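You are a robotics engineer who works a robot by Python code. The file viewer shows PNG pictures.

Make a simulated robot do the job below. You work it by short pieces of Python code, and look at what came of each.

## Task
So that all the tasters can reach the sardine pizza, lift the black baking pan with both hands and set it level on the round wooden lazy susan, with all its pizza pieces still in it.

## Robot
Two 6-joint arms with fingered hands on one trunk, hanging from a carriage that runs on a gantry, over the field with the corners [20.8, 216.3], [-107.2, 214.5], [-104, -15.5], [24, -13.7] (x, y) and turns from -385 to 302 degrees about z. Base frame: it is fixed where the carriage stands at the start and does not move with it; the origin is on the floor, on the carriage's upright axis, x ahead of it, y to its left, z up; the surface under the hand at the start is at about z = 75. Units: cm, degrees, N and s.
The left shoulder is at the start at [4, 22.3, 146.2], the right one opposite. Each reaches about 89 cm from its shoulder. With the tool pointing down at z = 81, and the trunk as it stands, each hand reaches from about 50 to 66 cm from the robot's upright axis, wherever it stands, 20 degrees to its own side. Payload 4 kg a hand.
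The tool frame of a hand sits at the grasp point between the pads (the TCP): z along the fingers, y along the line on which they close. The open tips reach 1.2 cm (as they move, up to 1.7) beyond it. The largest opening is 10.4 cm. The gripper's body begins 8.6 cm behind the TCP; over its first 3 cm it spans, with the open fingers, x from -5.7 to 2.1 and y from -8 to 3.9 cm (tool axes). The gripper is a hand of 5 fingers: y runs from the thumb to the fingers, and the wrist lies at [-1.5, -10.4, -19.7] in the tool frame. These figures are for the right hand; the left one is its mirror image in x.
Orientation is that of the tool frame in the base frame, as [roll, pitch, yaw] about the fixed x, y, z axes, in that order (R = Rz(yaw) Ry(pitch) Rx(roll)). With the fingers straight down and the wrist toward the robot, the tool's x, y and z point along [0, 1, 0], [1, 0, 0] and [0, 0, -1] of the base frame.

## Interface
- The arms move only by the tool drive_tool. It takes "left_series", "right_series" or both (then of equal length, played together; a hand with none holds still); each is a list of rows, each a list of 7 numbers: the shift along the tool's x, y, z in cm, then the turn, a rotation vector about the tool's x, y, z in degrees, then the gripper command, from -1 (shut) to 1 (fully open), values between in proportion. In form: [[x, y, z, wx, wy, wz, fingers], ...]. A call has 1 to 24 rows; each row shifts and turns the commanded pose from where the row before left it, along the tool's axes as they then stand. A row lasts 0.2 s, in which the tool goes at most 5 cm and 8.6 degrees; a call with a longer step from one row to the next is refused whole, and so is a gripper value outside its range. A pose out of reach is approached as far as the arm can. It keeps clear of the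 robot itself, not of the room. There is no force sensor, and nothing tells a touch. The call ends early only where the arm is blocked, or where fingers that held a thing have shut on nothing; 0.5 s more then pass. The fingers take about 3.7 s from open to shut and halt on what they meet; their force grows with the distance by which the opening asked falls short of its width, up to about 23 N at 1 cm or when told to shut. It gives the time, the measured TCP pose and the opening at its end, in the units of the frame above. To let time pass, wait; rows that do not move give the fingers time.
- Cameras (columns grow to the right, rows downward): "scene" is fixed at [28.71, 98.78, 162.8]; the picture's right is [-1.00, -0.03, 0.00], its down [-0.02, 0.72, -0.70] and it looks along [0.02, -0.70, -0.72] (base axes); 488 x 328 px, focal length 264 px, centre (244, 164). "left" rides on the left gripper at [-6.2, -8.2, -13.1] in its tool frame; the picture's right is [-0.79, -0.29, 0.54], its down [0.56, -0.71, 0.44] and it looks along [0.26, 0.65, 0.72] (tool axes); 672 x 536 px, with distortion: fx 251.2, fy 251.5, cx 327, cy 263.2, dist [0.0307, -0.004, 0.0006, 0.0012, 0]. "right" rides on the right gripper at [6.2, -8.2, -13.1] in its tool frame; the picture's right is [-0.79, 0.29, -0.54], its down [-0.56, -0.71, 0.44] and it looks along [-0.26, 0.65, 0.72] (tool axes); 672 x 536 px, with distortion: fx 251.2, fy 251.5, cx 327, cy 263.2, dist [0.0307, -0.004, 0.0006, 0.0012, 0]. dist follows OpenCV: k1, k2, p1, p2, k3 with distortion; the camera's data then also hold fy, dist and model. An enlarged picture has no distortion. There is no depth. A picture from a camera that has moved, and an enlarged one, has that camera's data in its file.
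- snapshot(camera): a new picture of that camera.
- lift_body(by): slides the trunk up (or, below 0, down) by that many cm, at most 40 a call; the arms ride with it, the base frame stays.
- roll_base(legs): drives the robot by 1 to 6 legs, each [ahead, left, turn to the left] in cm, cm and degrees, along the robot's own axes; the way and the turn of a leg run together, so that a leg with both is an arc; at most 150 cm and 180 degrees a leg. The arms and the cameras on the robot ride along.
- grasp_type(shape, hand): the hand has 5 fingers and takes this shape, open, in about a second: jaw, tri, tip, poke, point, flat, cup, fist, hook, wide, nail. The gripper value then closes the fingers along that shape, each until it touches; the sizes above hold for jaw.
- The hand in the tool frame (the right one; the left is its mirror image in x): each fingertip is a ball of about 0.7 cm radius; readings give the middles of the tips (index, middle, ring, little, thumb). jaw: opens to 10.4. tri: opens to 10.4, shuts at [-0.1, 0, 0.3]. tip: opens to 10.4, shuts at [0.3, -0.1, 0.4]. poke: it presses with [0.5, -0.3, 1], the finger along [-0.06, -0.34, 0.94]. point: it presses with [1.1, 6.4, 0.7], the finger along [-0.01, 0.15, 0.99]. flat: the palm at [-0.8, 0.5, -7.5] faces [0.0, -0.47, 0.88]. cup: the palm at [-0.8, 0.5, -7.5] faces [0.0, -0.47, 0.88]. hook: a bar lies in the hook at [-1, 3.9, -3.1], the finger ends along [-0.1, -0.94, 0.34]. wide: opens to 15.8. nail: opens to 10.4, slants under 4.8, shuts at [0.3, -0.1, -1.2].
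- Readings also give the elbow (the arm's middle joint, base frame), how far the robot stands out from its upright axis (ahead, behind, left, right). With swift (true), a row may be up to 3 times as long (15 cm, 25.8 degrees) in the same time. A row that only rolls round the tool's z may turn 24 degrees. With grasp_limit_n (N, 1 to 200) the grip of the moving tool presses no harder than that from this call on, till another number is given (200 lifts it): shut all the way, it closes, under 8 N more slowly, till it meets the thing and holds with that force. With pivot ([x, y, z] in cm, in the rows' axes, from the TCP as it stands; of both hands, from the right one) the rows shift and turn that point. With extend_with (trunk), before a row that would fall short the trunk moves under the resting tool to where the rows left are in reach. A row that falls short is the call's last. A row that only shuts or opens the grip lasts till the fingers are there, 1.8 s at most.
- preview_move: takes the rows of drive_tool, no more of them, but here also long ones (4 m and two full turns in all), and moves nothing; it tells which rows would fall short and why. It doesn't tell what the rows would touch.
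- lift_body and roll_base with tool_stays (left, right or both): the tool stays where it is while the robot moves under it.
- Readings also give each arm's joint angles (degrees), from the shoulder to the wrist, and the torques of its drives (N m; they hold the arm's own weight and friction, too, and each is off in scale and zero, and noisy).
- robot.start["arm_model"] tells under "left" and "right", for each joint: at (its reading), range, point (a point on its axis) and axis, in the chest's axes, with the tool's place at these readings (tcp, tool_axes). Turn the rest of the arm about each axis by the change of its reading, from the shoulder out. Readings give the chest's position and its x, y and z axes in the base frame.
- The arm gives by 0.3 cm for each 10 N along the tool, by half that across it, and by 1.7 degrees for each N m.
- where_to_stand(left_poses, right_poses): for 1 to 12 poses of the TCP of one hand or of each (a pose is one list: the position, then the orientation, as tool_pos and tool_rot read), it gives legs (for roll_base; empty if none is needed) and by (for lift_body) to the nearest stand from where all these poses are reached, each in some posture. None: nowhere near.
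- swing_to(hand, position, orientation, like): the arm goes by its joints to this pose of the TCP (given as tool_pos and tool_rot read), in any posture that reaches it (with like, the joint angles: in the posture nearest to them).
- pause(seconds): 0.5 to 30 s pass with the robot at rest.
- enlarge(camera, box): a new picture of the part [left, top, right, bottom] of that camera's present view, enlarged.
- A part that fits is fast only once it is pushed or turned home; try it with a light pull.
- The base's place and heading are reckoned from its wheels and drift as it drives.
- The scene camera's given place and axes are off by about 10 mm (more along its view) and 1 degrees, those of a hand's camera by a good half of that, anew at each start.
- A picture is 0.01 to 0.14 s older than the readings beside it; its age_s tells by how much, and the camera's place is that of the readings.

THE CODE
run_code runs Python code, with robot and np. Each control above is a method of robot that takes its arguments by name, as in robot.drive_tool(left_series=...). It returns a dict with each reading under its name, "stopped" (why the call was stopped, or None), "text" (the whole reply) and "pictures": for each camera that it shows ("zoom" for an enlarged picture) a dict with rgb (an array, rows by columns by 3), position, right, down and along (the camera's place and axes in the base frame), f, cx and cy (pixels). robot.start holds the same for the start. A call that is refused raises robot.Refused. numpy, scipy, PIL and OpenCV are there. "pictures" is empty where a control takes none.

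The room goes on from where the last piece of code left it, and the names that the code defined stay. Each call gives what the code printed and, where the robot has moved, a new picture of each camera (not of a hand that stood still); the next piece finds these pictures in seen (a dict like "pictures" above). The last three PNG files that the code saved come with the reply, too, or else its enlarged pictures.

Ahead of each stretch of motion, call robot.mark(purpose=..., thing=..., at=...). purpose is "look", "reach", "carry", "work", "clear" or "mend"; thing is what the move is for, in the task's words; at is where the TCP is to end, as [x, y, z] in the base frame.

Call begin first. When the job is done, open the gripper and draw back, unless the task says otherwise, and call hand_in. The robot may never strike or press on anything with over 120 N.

Request:
begin()

```text
The code runs in /workdir/runs/start0.
time: 0.0
left_tool_pos: [24.6, 37.69, 100.05]
left_tool_rot: [-179.9, 0.0, 90.0]
left_width: 10.36
left_shape: jaw
left_fingertips: [[-1.07, 5.82, 0.28], [1.08, 5.83, 0.43], [3.12, 5.84, 0.05], [5.5, 5.42, -1.76], [0.03, -5.94, 0.15]]
left_joint angles: [-61.6, 57.2, 0.0, 129.3, -12.6, -35.3, 67.3]
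left_joint torques: [-1.45, 5.49, 0.28, 4.35, -0.96, 0.27, 0.0]
left_elbow: [-10.97, 51.27, 134.46]
right_tool_pos: [59.22, -42.42, 111.76]
right_tool_rot: [-179.9, 0.0, 89.9]
right_width: 10.36
right_shape: jaw
right_fingertips: [[1.06, 5.83, 0.3], [-1.01, 5.9, 0.35], [-3.11, 5.83, 0.05], [-5.54, 5.57, -1.74], [-0.05, -5.9, 0.19]]
right_joint angles: [25.4, 25.3, 0.0, 92.7, 25.1, -80.8, 1.2]
right_joint torques: [11.85, 10.76, -0.38, 9.65, -0.93, 0.49, -0.03]
right_elbow: [19.94, -36.91, 119.16]
trunk travel left (down, up): [-63.5, 16.5]
robot x, y, heading: [0.19, -0.1, -0.1]
stands out: [66.8, 18.6, 59.4, 48.7]
chest position: [0.02, -0.01, 146.15]
chest axes: [[1.0, 0.0, 0.0], [0.0, 1.0, 0.0], [0.0, 0.0, 1.0]]
at 0 s; pictures: scene, right, left
```

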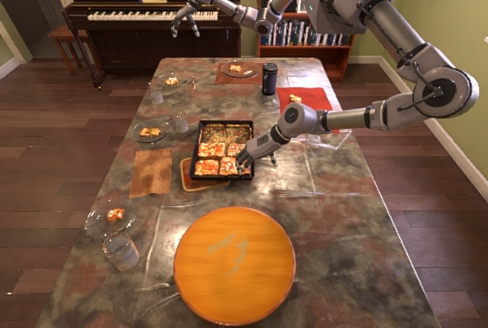

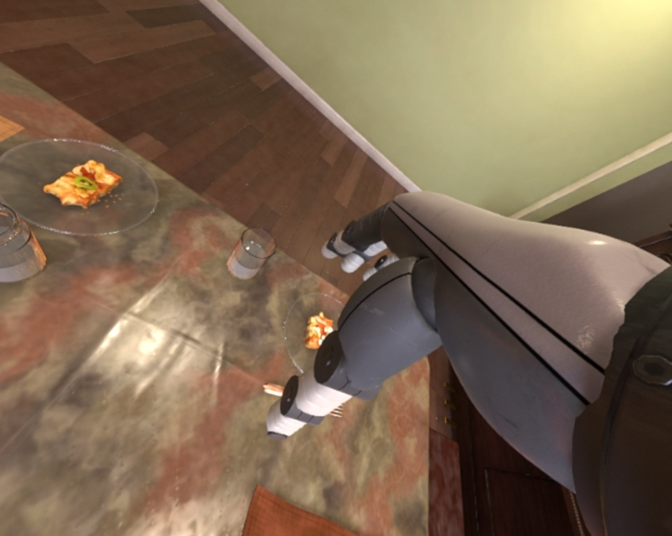

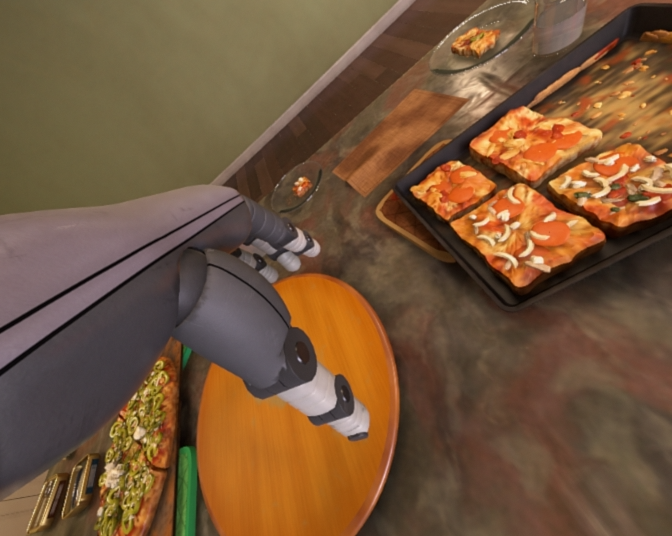

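```python
import pprint
print(robot.start.keys())
pprint.pprint(robot.start['arm_model'])
for k,p in robot.start['pictures'].items():
    print(k,{a:b for a,b in p.items() if a!='rgb'})
z1=robot.enlarge(camera='scene',box=[165,105,285,205])
z2=robot.enlarge(camera='scene',box=[160,195,310,328])
z3=robot.enlarge(camera='left',box=[360,0,672,320])
for z in (z1,z2,z3):
    print(z['text']); p=z['pictures']['zoom']; print(p['rgb'].shape,{a:b for a,b in p.items() if a!='rgb'})
```

```text
dict_keys(['stopped', 'text', 'time', 'left_tool_pos', 'left_tool_rot', 'left_width', 'left_shape', 'left_fingertips', 'left_joint angles', 'left_joint torques', 'left_elbow', 'right_tool_pos', 'right_tool_rot', 'right_width', 'right_shape', 'right_fingertips', 'right_joint angles', 'right_joint torques', 'right_elbow', 'trunk travel left (down, up)', 'robot x, y, heading', 'stands out', 'chest position', 'chest axes', 'pictures', 'arm_model'])
{'left': {'at': [-61.63, 57.25, 0.0, 129.31, -12.62, -35.27, 67.31],
          'axis': [[0.0, -1.0, 0.0],
                   [0.4752, 0.0, -0.8799],
                   [0.0, 0.0, 0.0],
                   [-0.74, -0.541, -0.3997],
                   [-0.6692, 0.5328, 0.5179],
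                   [-0.7368, -0.3858, -0.5553],
                   [-0.6019, 0.0001, 0.7986]],
          'point': [[4.0, 15.24, 0.0],
                    [4.0, 22.3, 0.0],
                    [-0.91, 30.98, -2.65],
                    [-10.94, 51.24, -11.51],
                    [-4.53, 47.94, -18.92],
                    [14.13, 39.17, -26.32],
                    [17.44, 39.17, -30.71]],
          'range': [[-66.0, 170.0],
                    [-23.0, 147.0],
                    [0.0, 0.0],
                    [2.0, 144.0],
                    [-164.0, 164.0],
                    [-115.0, 115.0],
                    [-172.0, 172.0]],
          'slides': [False, False, False, False, False, False, False],
          'tcp': [24.58, 37.66, -46.04],
          'tool_axes': [[0.0001, 1.0, -0.0001],
                        [1.0, -0.0001, 0.0001],
                        [0.0001, -0.0001, -1.0]]},
 'right': {'at': [25.35, 25.33, 0.0, 92.7, 25.1, -80.8, 1.15],
           'axis': [[0.0, -1.0, 0.0],
                    [-0.9037, 0.0, -0.4282],
                    [0.0, 0.0, 0.0],
                    [-0.1832, -0.9038, 0.3867],
                    [0.8845, 0.0201, 0.4662],
                    [0.0161, -0.9998, 0.0126],
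                    [0.6018, -0.0004, -0.7987]],
           'point': [[4.0, -15.23, 0.0],
                     [4.0, -22.3, 0.0],
                     [8.0, -26.72, -8.43],
                     [20.05, -37.02, -26.81],
                     [30.09, -38.12, -24.61],
                     [48.77, -43.95, -14.74],
                     [52.08, -43.95, -19.13]],
           'range': [[-66.0, 170.0],
                     [-23.0, 147.0],
                     [0.0, 0.0],
                     [2.0, 144.0],
                     [-164.0, 164.0],
                     [-115.0, 115.0],
                     [-172.0, 172.0]],
           'slides': [False, False, False, False, False, False, False],
           'tcp': [59.21, -42.46, -34.47],
           'tool_axes': [[-0.0001, 1.0, -0.0005],
                         [1.0, 0.0001, -0.0001],
                         [-0.0001, -0.0005, -1.0]]}}
scene {'position': array([ 28.71,  98.78, 162.8 ]), 'right': array([-0.9996, -0.0271,  0.    ]), 'down': array([-0.0194,  0.7161, -0.6977]), 'along': array([ 0.0189, -0.6975, -0.7164]), 'f': 264.3, 'cx': 244.0, 'cy': 164.0, 'age_s': 0.023}
right {'position': array([ 51.05, -36.23, 124.75]), 'right': array([ 0.2889, -0.7885,  0.543 ]), 'down': array([-0.7064, -0.5583, -0.435 ]), 'along': array([ 0.6462, -0.258 , -0.7183]), 'f': 251.2, 'cx': 327.0, 'cy': 263.2, 'fy': 251.5, 'dist': array([ 0.0307, -0.004 ,  0.0006,  0.0012,  0.    ]), 'model': 'radial', 'age_s': 0.016}
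left {'position': array([ 16.25,  31.42, 113.26]), 'right': array([-0.2884, -0.7888, -0.5428]), 'down': array([-0.7056,  0.5584, -0.4364]), 'along': array([ 0.6473,  0.2572, -0.7176]), 'f': 251.2, 'cx': 327.0, 'cy': 263.2, 'fy': 251.5, 'dist': array([ 0.0307, -0.004 ,  0.0006,  0.0012,  0.    ]), 'model': 'radial', 'age_s': 0.039}
3.28 times; it has an f, cx and cy of its own
(328, 488, 3) {'position': array([ 28.71,  98.78, 162.8 ]), 'right': array([-0.9996, -0.0271,  0.    ]), 'down': array([-0.0194,  0.7161, -0.6977]), 'along': array([ 0.0189, -0.6975, -0.7164]), 'f': 867.0, 'cx': 306.3, 'cy': 193.5, 'age_s': 0.023}
2.47 times; it has an f, cx and cy of its own
(328, 488, 3) {'position': array([ 28.71,  98.78, 162.8 ]), 'right': array([-0.9996, -0.0271,  0.    ]), 'down': array([-0.0194,  0.7161, -0.6977]), 'along': array([ 0.0189, -0.6975, -0.7164]), 'f': 651.9, 'cx': 266.2, 'cy': -76.5, 'age_s': 0.023}
1.72 times; it has an f, cx and cy of its own
(538, 672, 3) {'position': array([ 16.25,  31.42, 113.26]), 'right': array([-0.2884, -0.7888, -0.5428]), 'down': array([-0.7056,  0.5584, -0.4364]), 'along': array([ 0.6473,  0.2572, -0.7176]), 'f': 431.8, 'cx': 98.9, 'cy': 440.2, 'age_s': 0.039}
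at 0 s; pictures: 002_zoom.png, 003_zoom.png, 004_zoom.png
```

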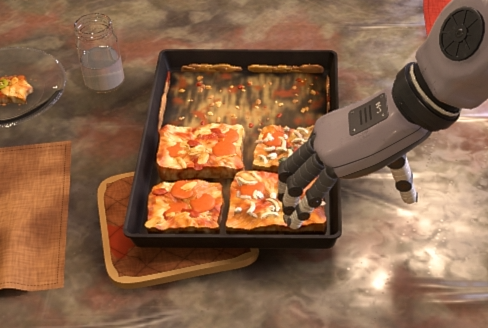

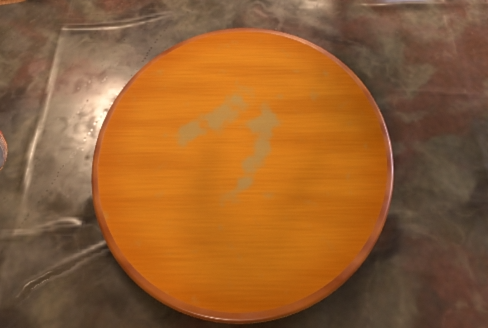

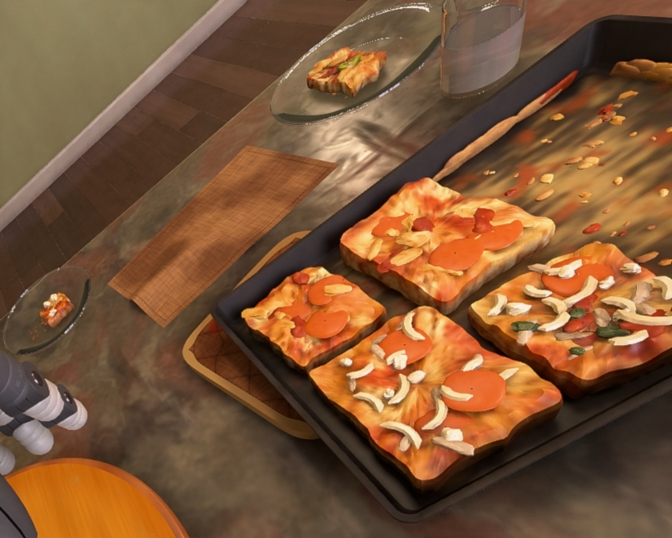

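```python
import cv2
from PIL import Image
from scipy.spatial.transform import Rotation as Rot
def ray(p,u,v):
    if 'dist' in p and p.get('dist') is not None:
        K=np.array([[p['f'],0,p['cx']],[0,p['fy'],p['cy']],[0,0,1]])
        x,y=cv2.undistortPoints(np.array([[[u,v]]],float),K,np.array(p['dist']))[0,0]
    else:
        x,y=(u-p['cx'])/p['f'],(v-p['cy'])/p['f']
    d=np.array(p['right'])*x+np.array(p['down'])*y+np.array(p['along'])
    return np.array(p['position'],float),d/np.linalg.norm(d)
def onz(p,u,v,z):
    o,d=ray(p,u,v); return o+d*(z-o[2])/d[2]
def proj(p,P):
    P=np.atleast_2d(P)-p['position']
    c=np.stack([P@p['right'],P@p['down'],P@p['along']],1)
    if 'dist' in p and p.get('dist') is not None:
        K=np.array([[p['f'],0,p['cx']],[0,p['fy'],p['cy']],[0,0,1]])
        return cv2.projectPoints(c,np.zeros(3),np.zeros(3),K,np.array(p['dist']))[0][:,0]
    return np.stack([c[:,0]/c[:,2]*p['f']+p['cx'],c[:,1]/c[:,2]*p['f']+p['cy']],1)
def tri(rs):
    A=np.zeros((3,3));b=np.zeros(3)
    for o,d in rs:
        M=np.eye(3)-np.outer(d,d);A+=M;b+=M@o
    P=np.linalg.solve(A,b)
    return P,[round(float(np.linalg.norm(np.cross(P-o,d))),2) for o,d in rs]
def zoom(cam,box,name=None,s=2):
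    p=robot.enlarge(camera=cam,box=box)['pictures']['zoom']
    if name:
        im=Image.fromarray(p['rgb']); im.resize((im.width*s,im.height*s),Image.LANCZOS).save(name)
    return p
S0=robot.start['pictures']
za=zoom('scene',[185,112,266,167],'a.png')
zb=zoom('scene',[177,145,258,200],'b.png')
zc=zoom('left',[365,150,565,320],'c.png')
```

```text
at 0 s; pictures: a.png, b.png, c.png
```

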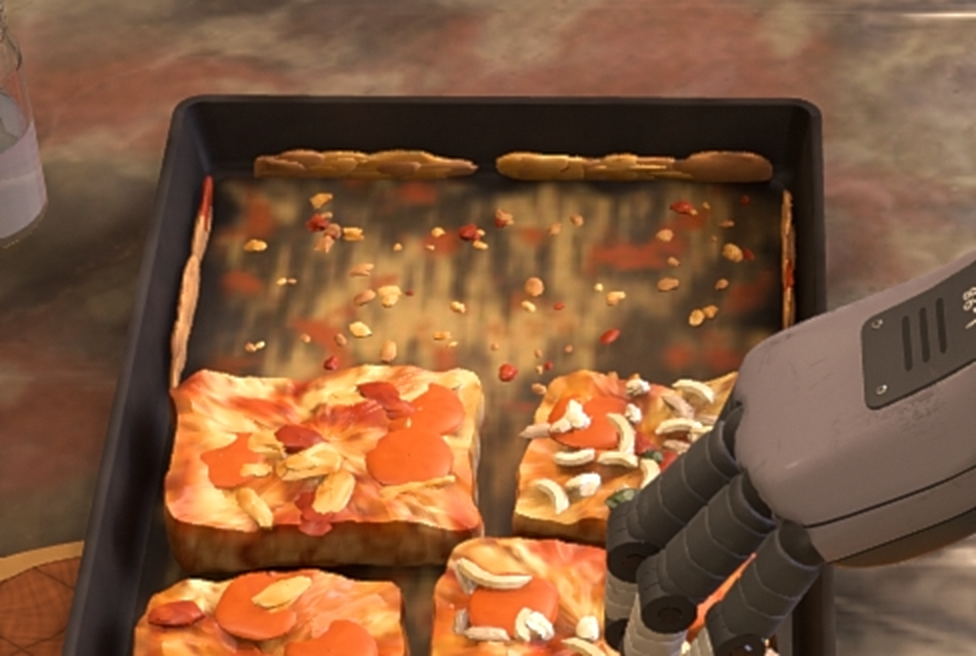

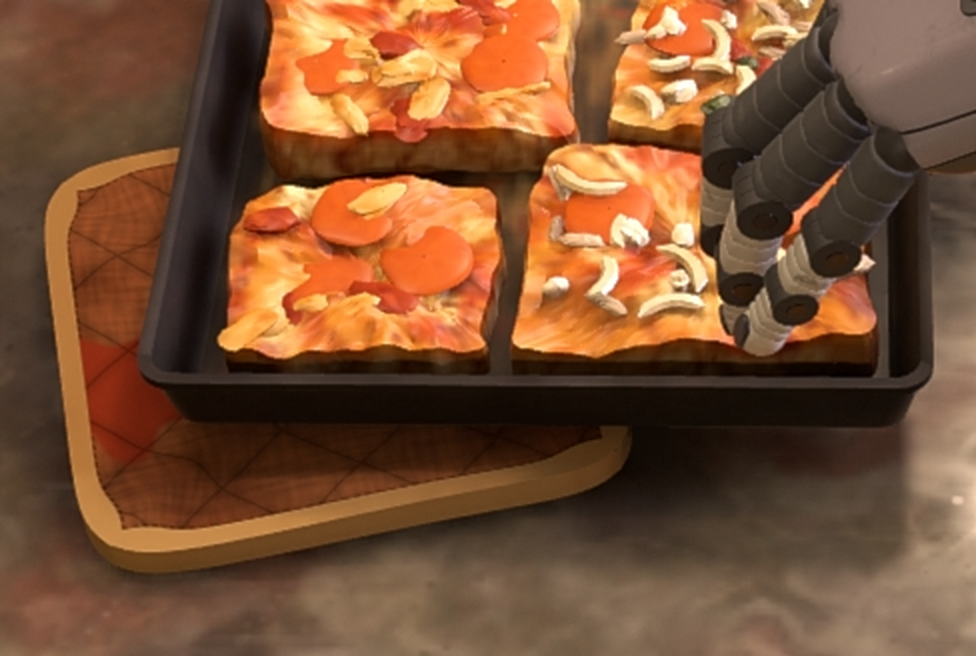

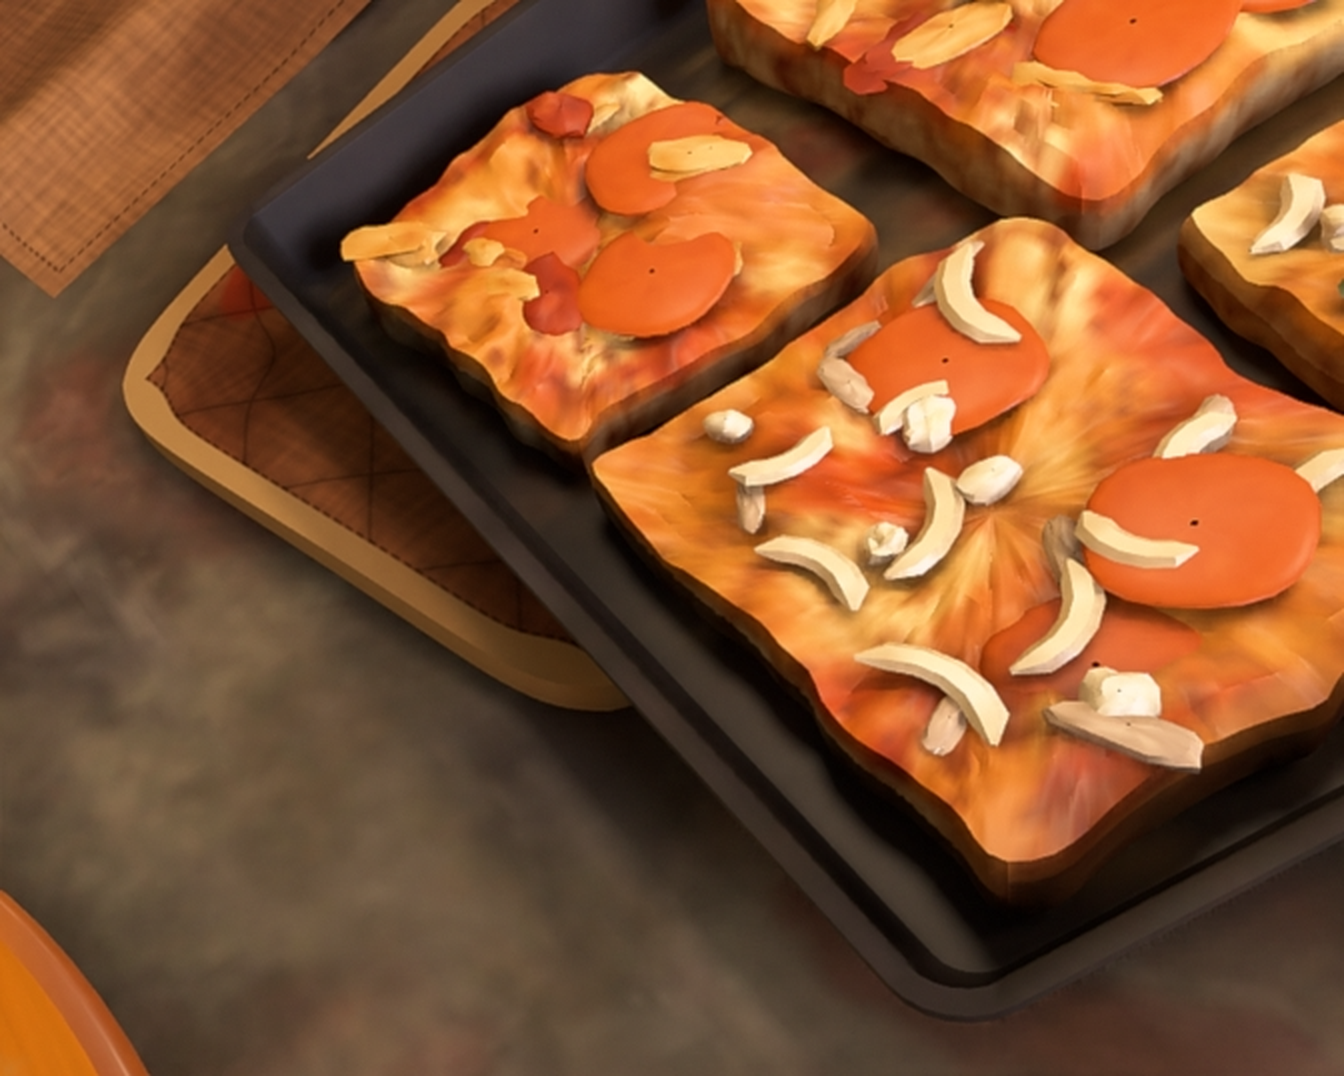

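```python
def r2(p,u,v): return ray(p,u/2,v/2)
pairs={'pan far-left corner(outer top)':((146,372),(246,232)),
'pan near-left corner':((922,381),(965,1010)),
'tomato dot':((428,258),(652,271)),
'tomato dot2':((607,212),(945,360)),
'cheese':((556,286),(728,424)),
'almond':((379,199),(700,153)),
'trivet inner corner':((122,528),(147,381)),
'trivet inner corner2':((600,437),(575,642)),
'pizza corner':((511,346),(594,463)),
}
for k,(a,b) in pairs.items():
    P,e=tri([r2(zb,*a),r2(zc,*b)]); print(k,P.round(2),e)
zd=zoom('left',[520,0,672,125],'a.png')
ze=zoom('left',[190,260,420,536],'b.png')
zf=zoom('left',[490,170,672,320],'c.png')
```

```text
pan far-left corner(outer top) [53.86 25.21 78.59] [0.48, 0.48]
pan near-left corner [25.89 25.13 78.96] [0.74, 0.74]
tomato dot [44.62 18.52 77.76] [0.46, 0.46]
tomato dot2 [38.05 15.93 77.65] [0.56, 0.56]
cheese [39.61 20.   77.87] [0.57, 0.57]
almond [46.81 15.65 77.89] [0.46, 0.46]
trivet inner corner [54.28 29.92 75.6 ] [0.53, 0.53]
trivet inner corner2 [37.71 25.61 76.18] [0.43, 0.43]
pizza corner [41.06 22.6  77.43] [0.57, 0.57]
at 0 s; pictures: a.png, b.png, c.png
```

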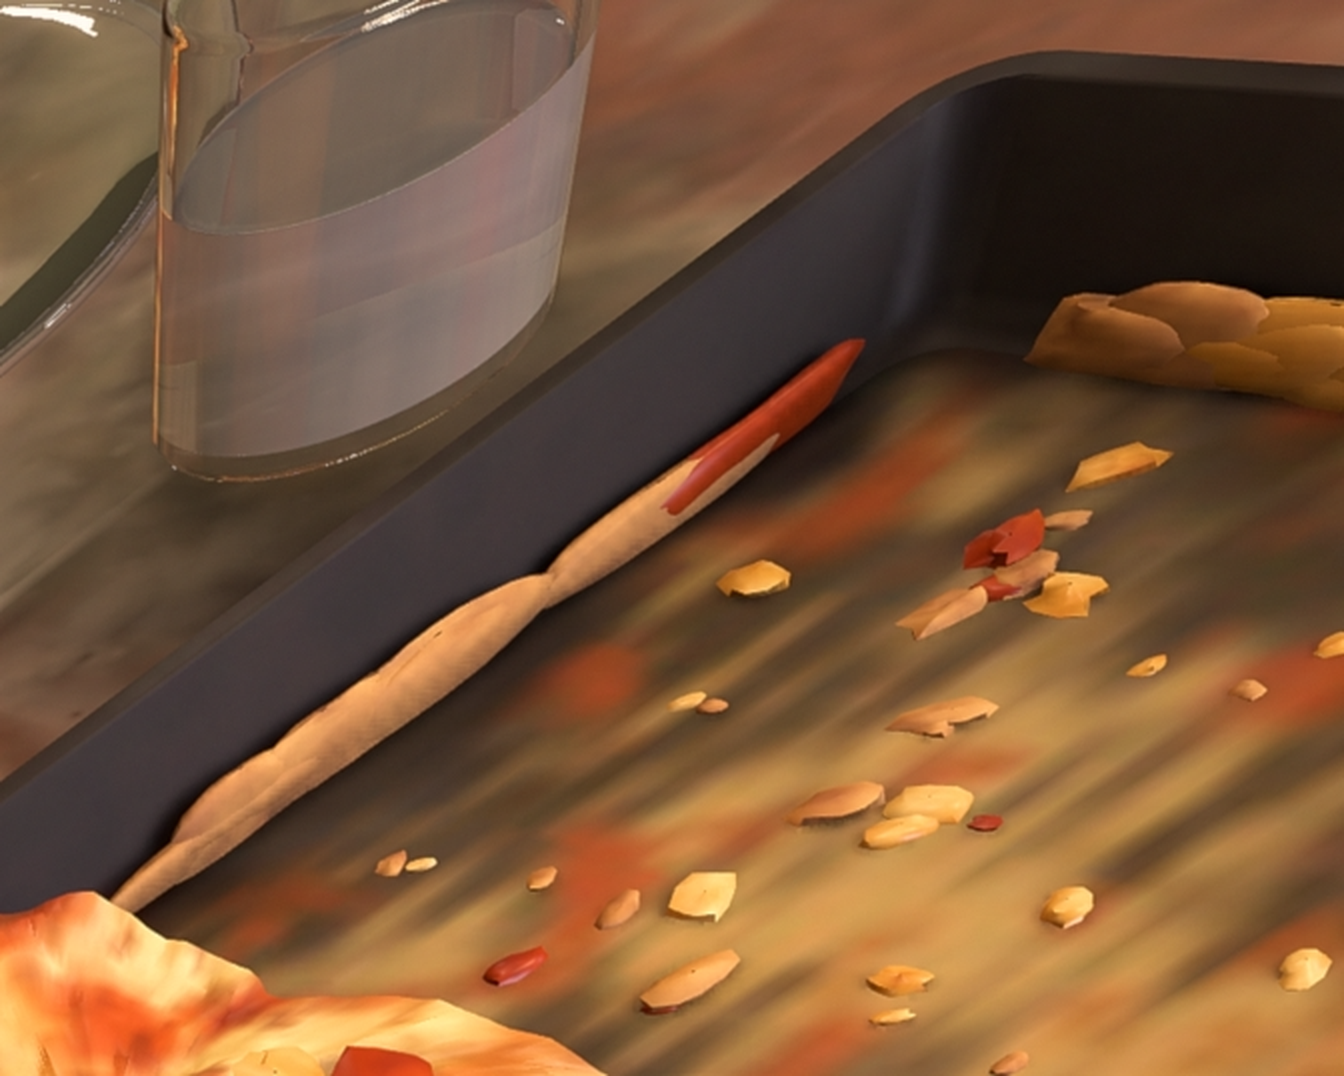

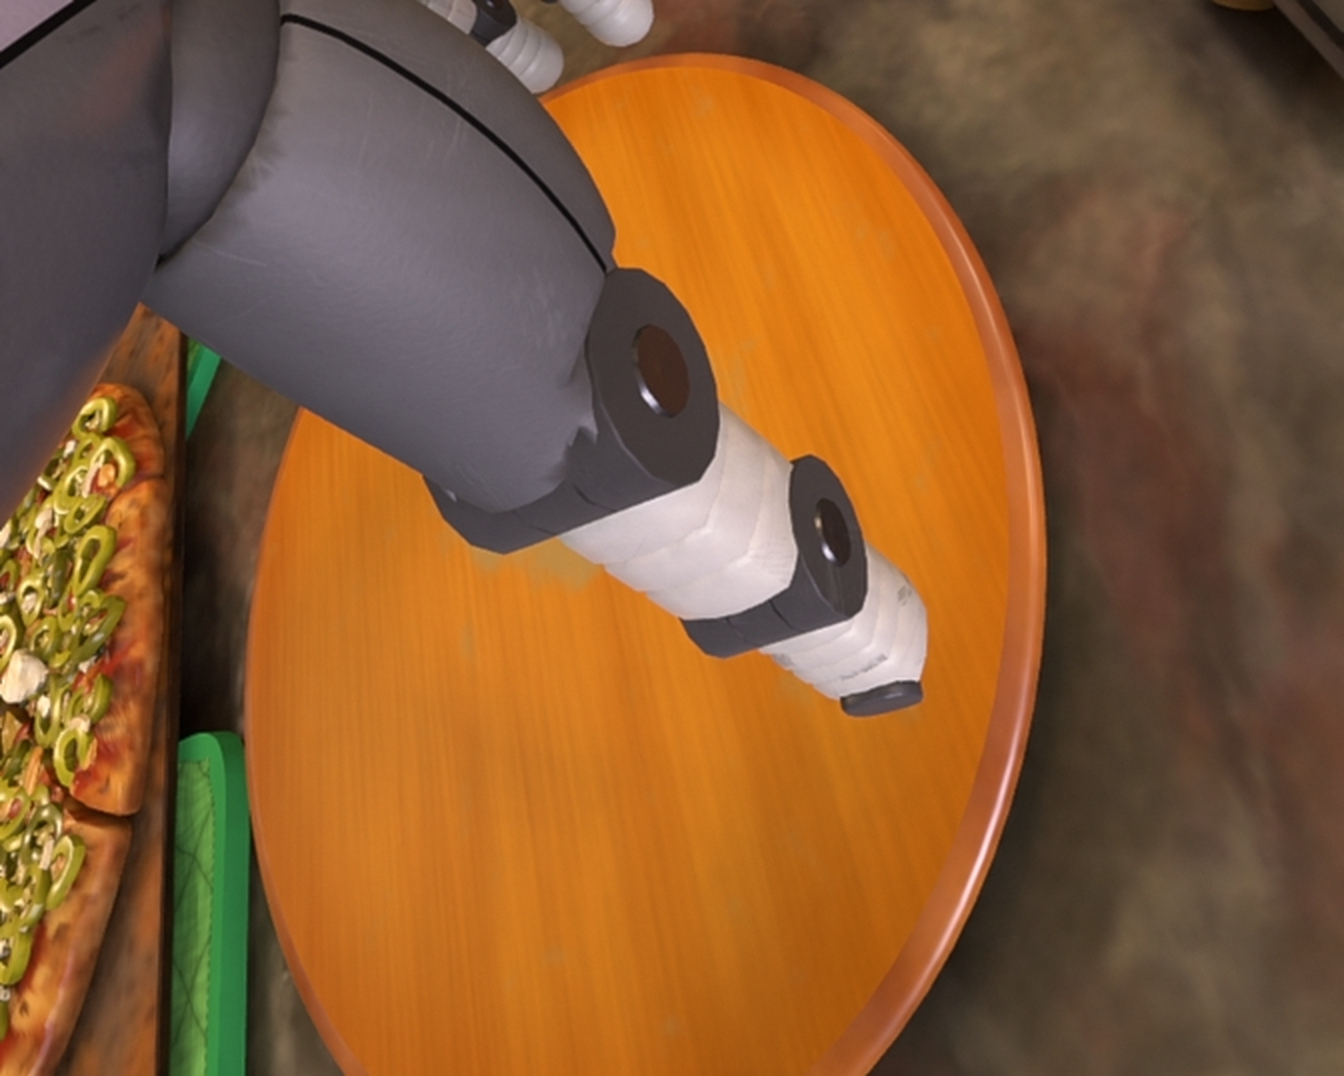

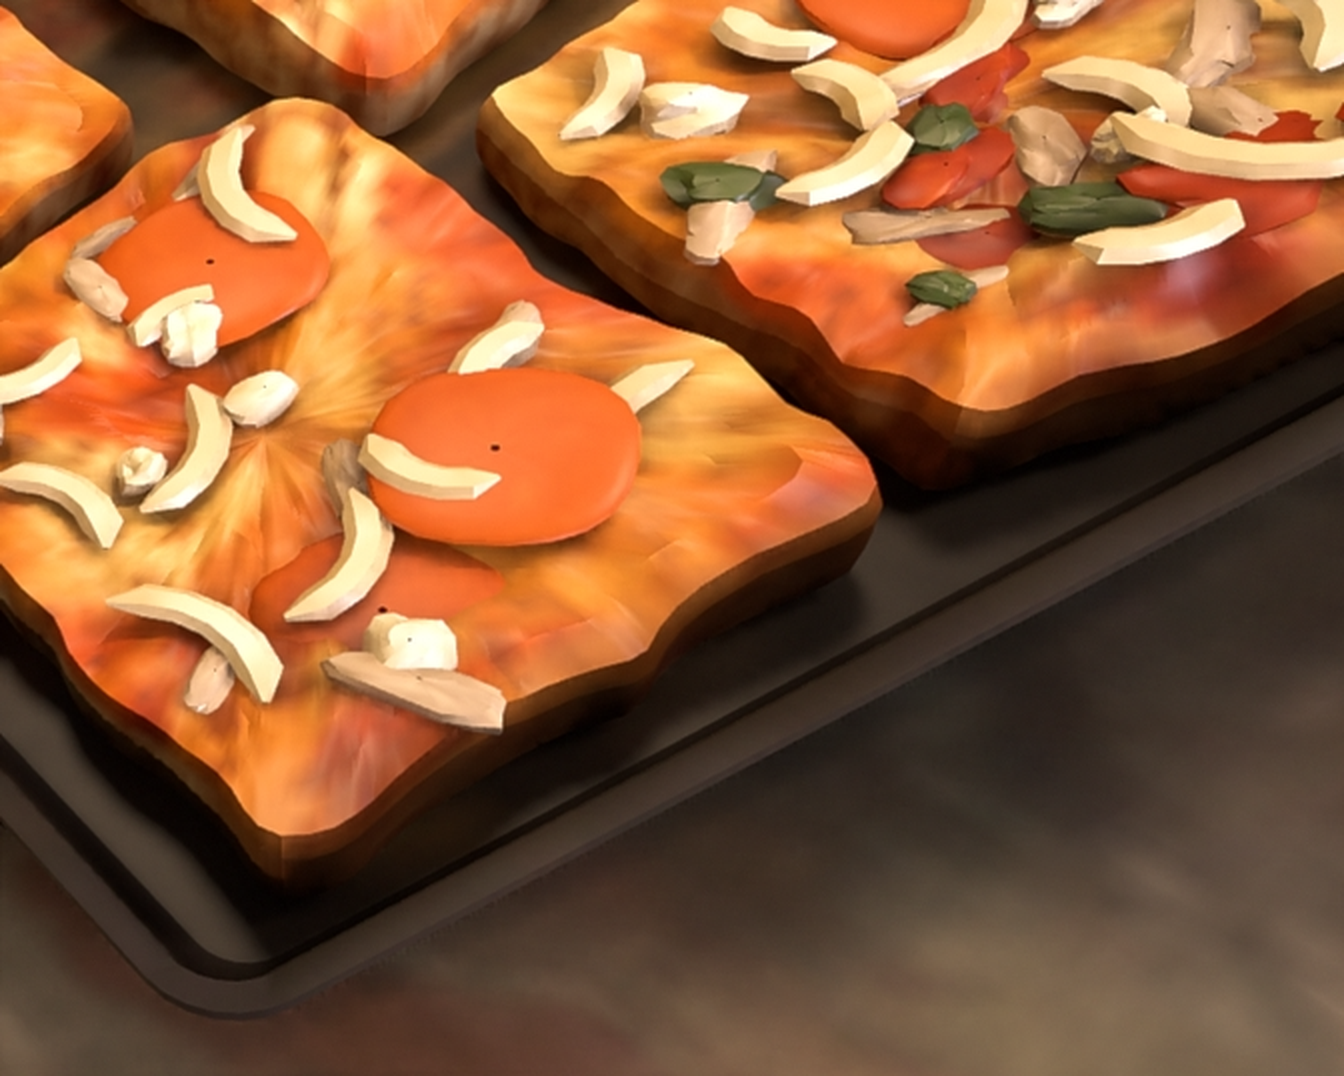

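```python
zg=zoom('scene',[110,105,200,205],'a.png',3)
zh=zoom('scene',[140,0,270,110],'b.png',3)
zi=zoom('right',[0,90,230,300],'c.png')
```

```text
at 0 s; pictures: a.png, b.png, c.png
```

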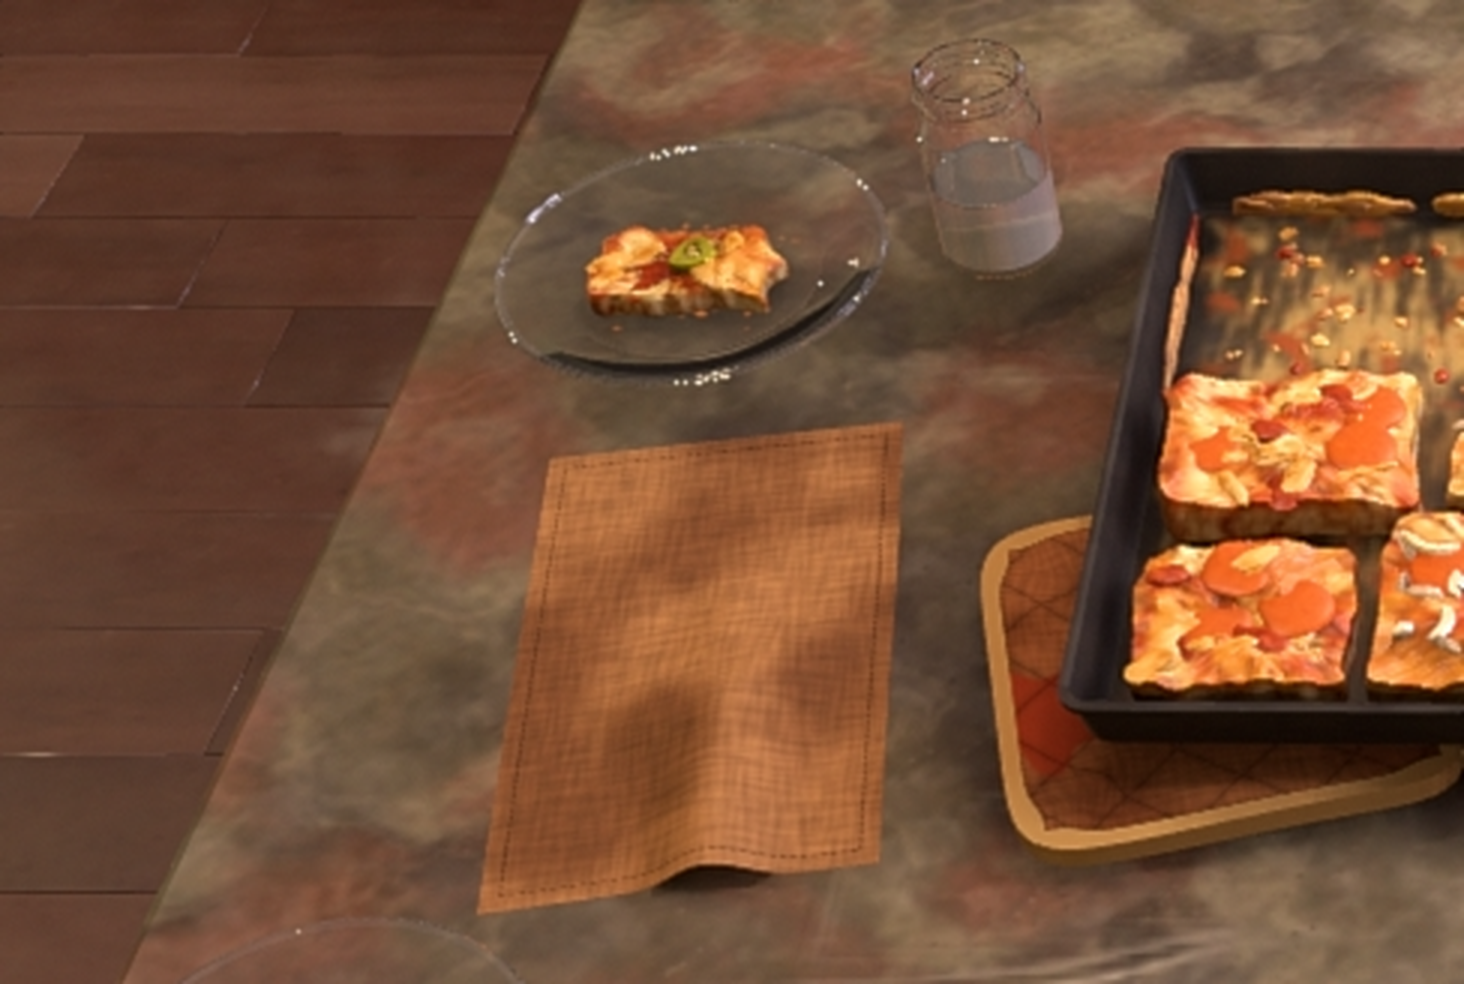

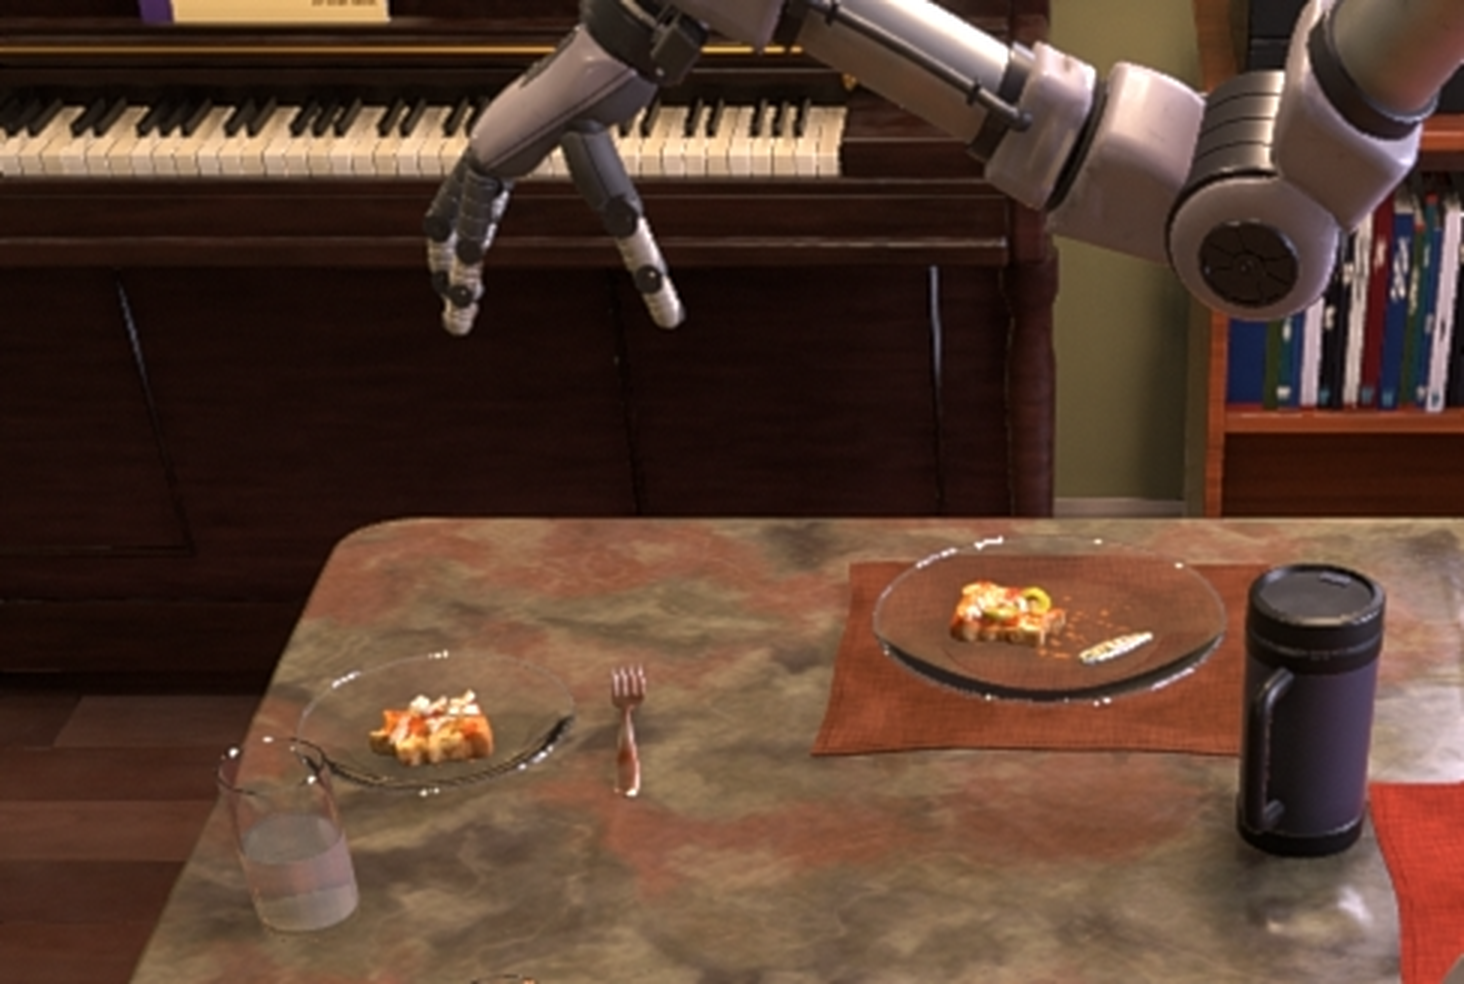

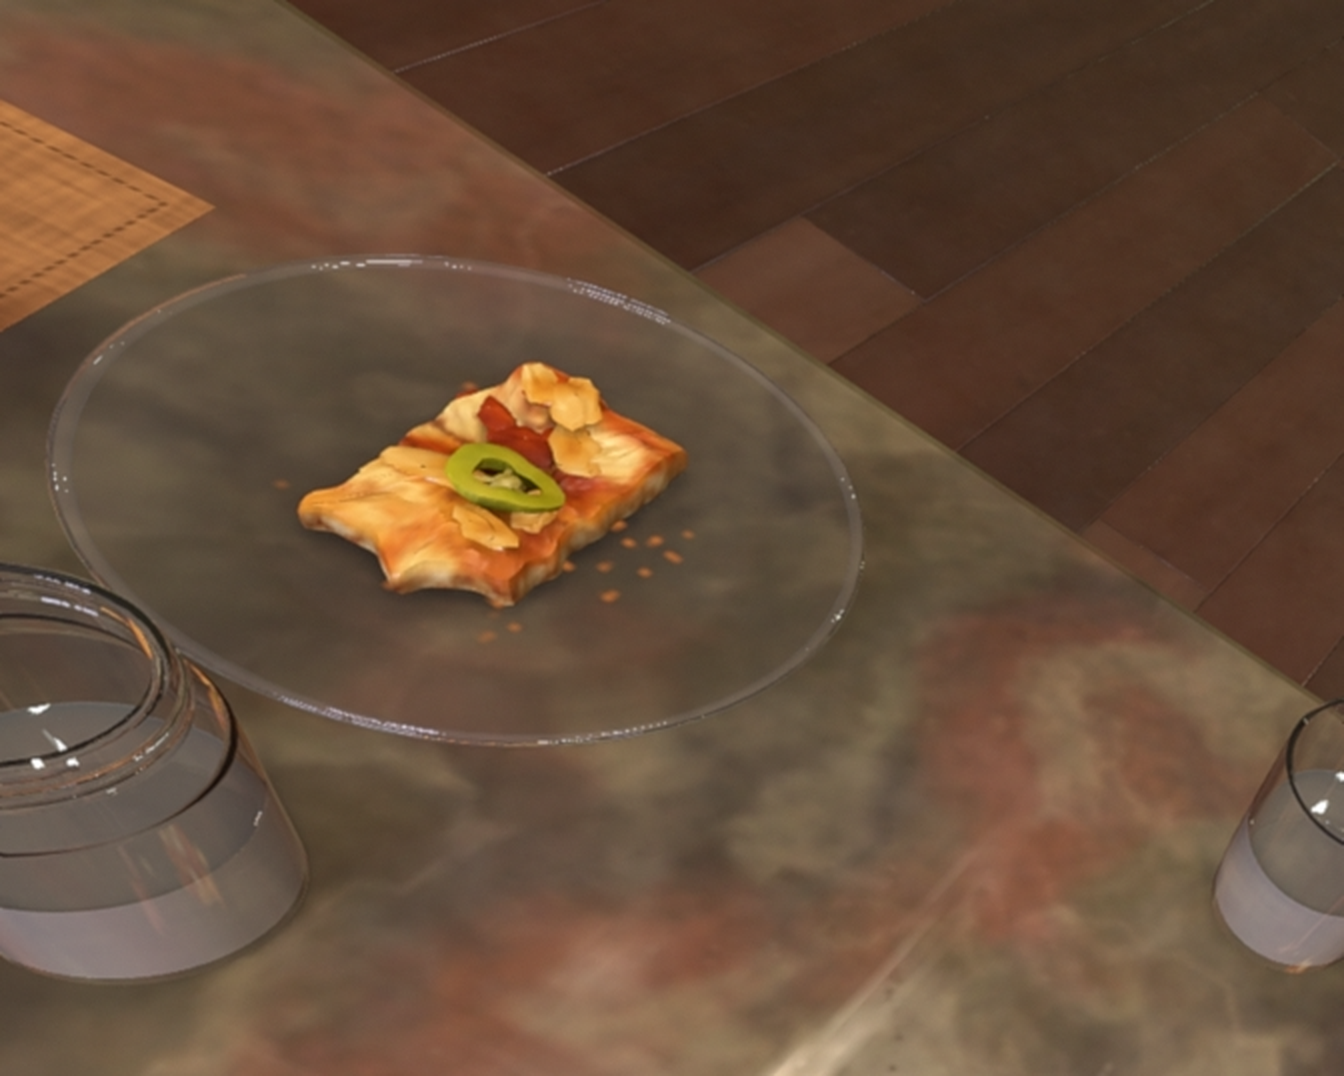

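```python
zj=zoom('scene',[220,125,301,180],'a.png',2)
zk=zoom('left',[320,0,560,210],'b.png',2)
zl=zoom('right',[220,280,460,536],'c.png')
```

```text
at 0 s; pictures: a.png, b.png, c.png
```

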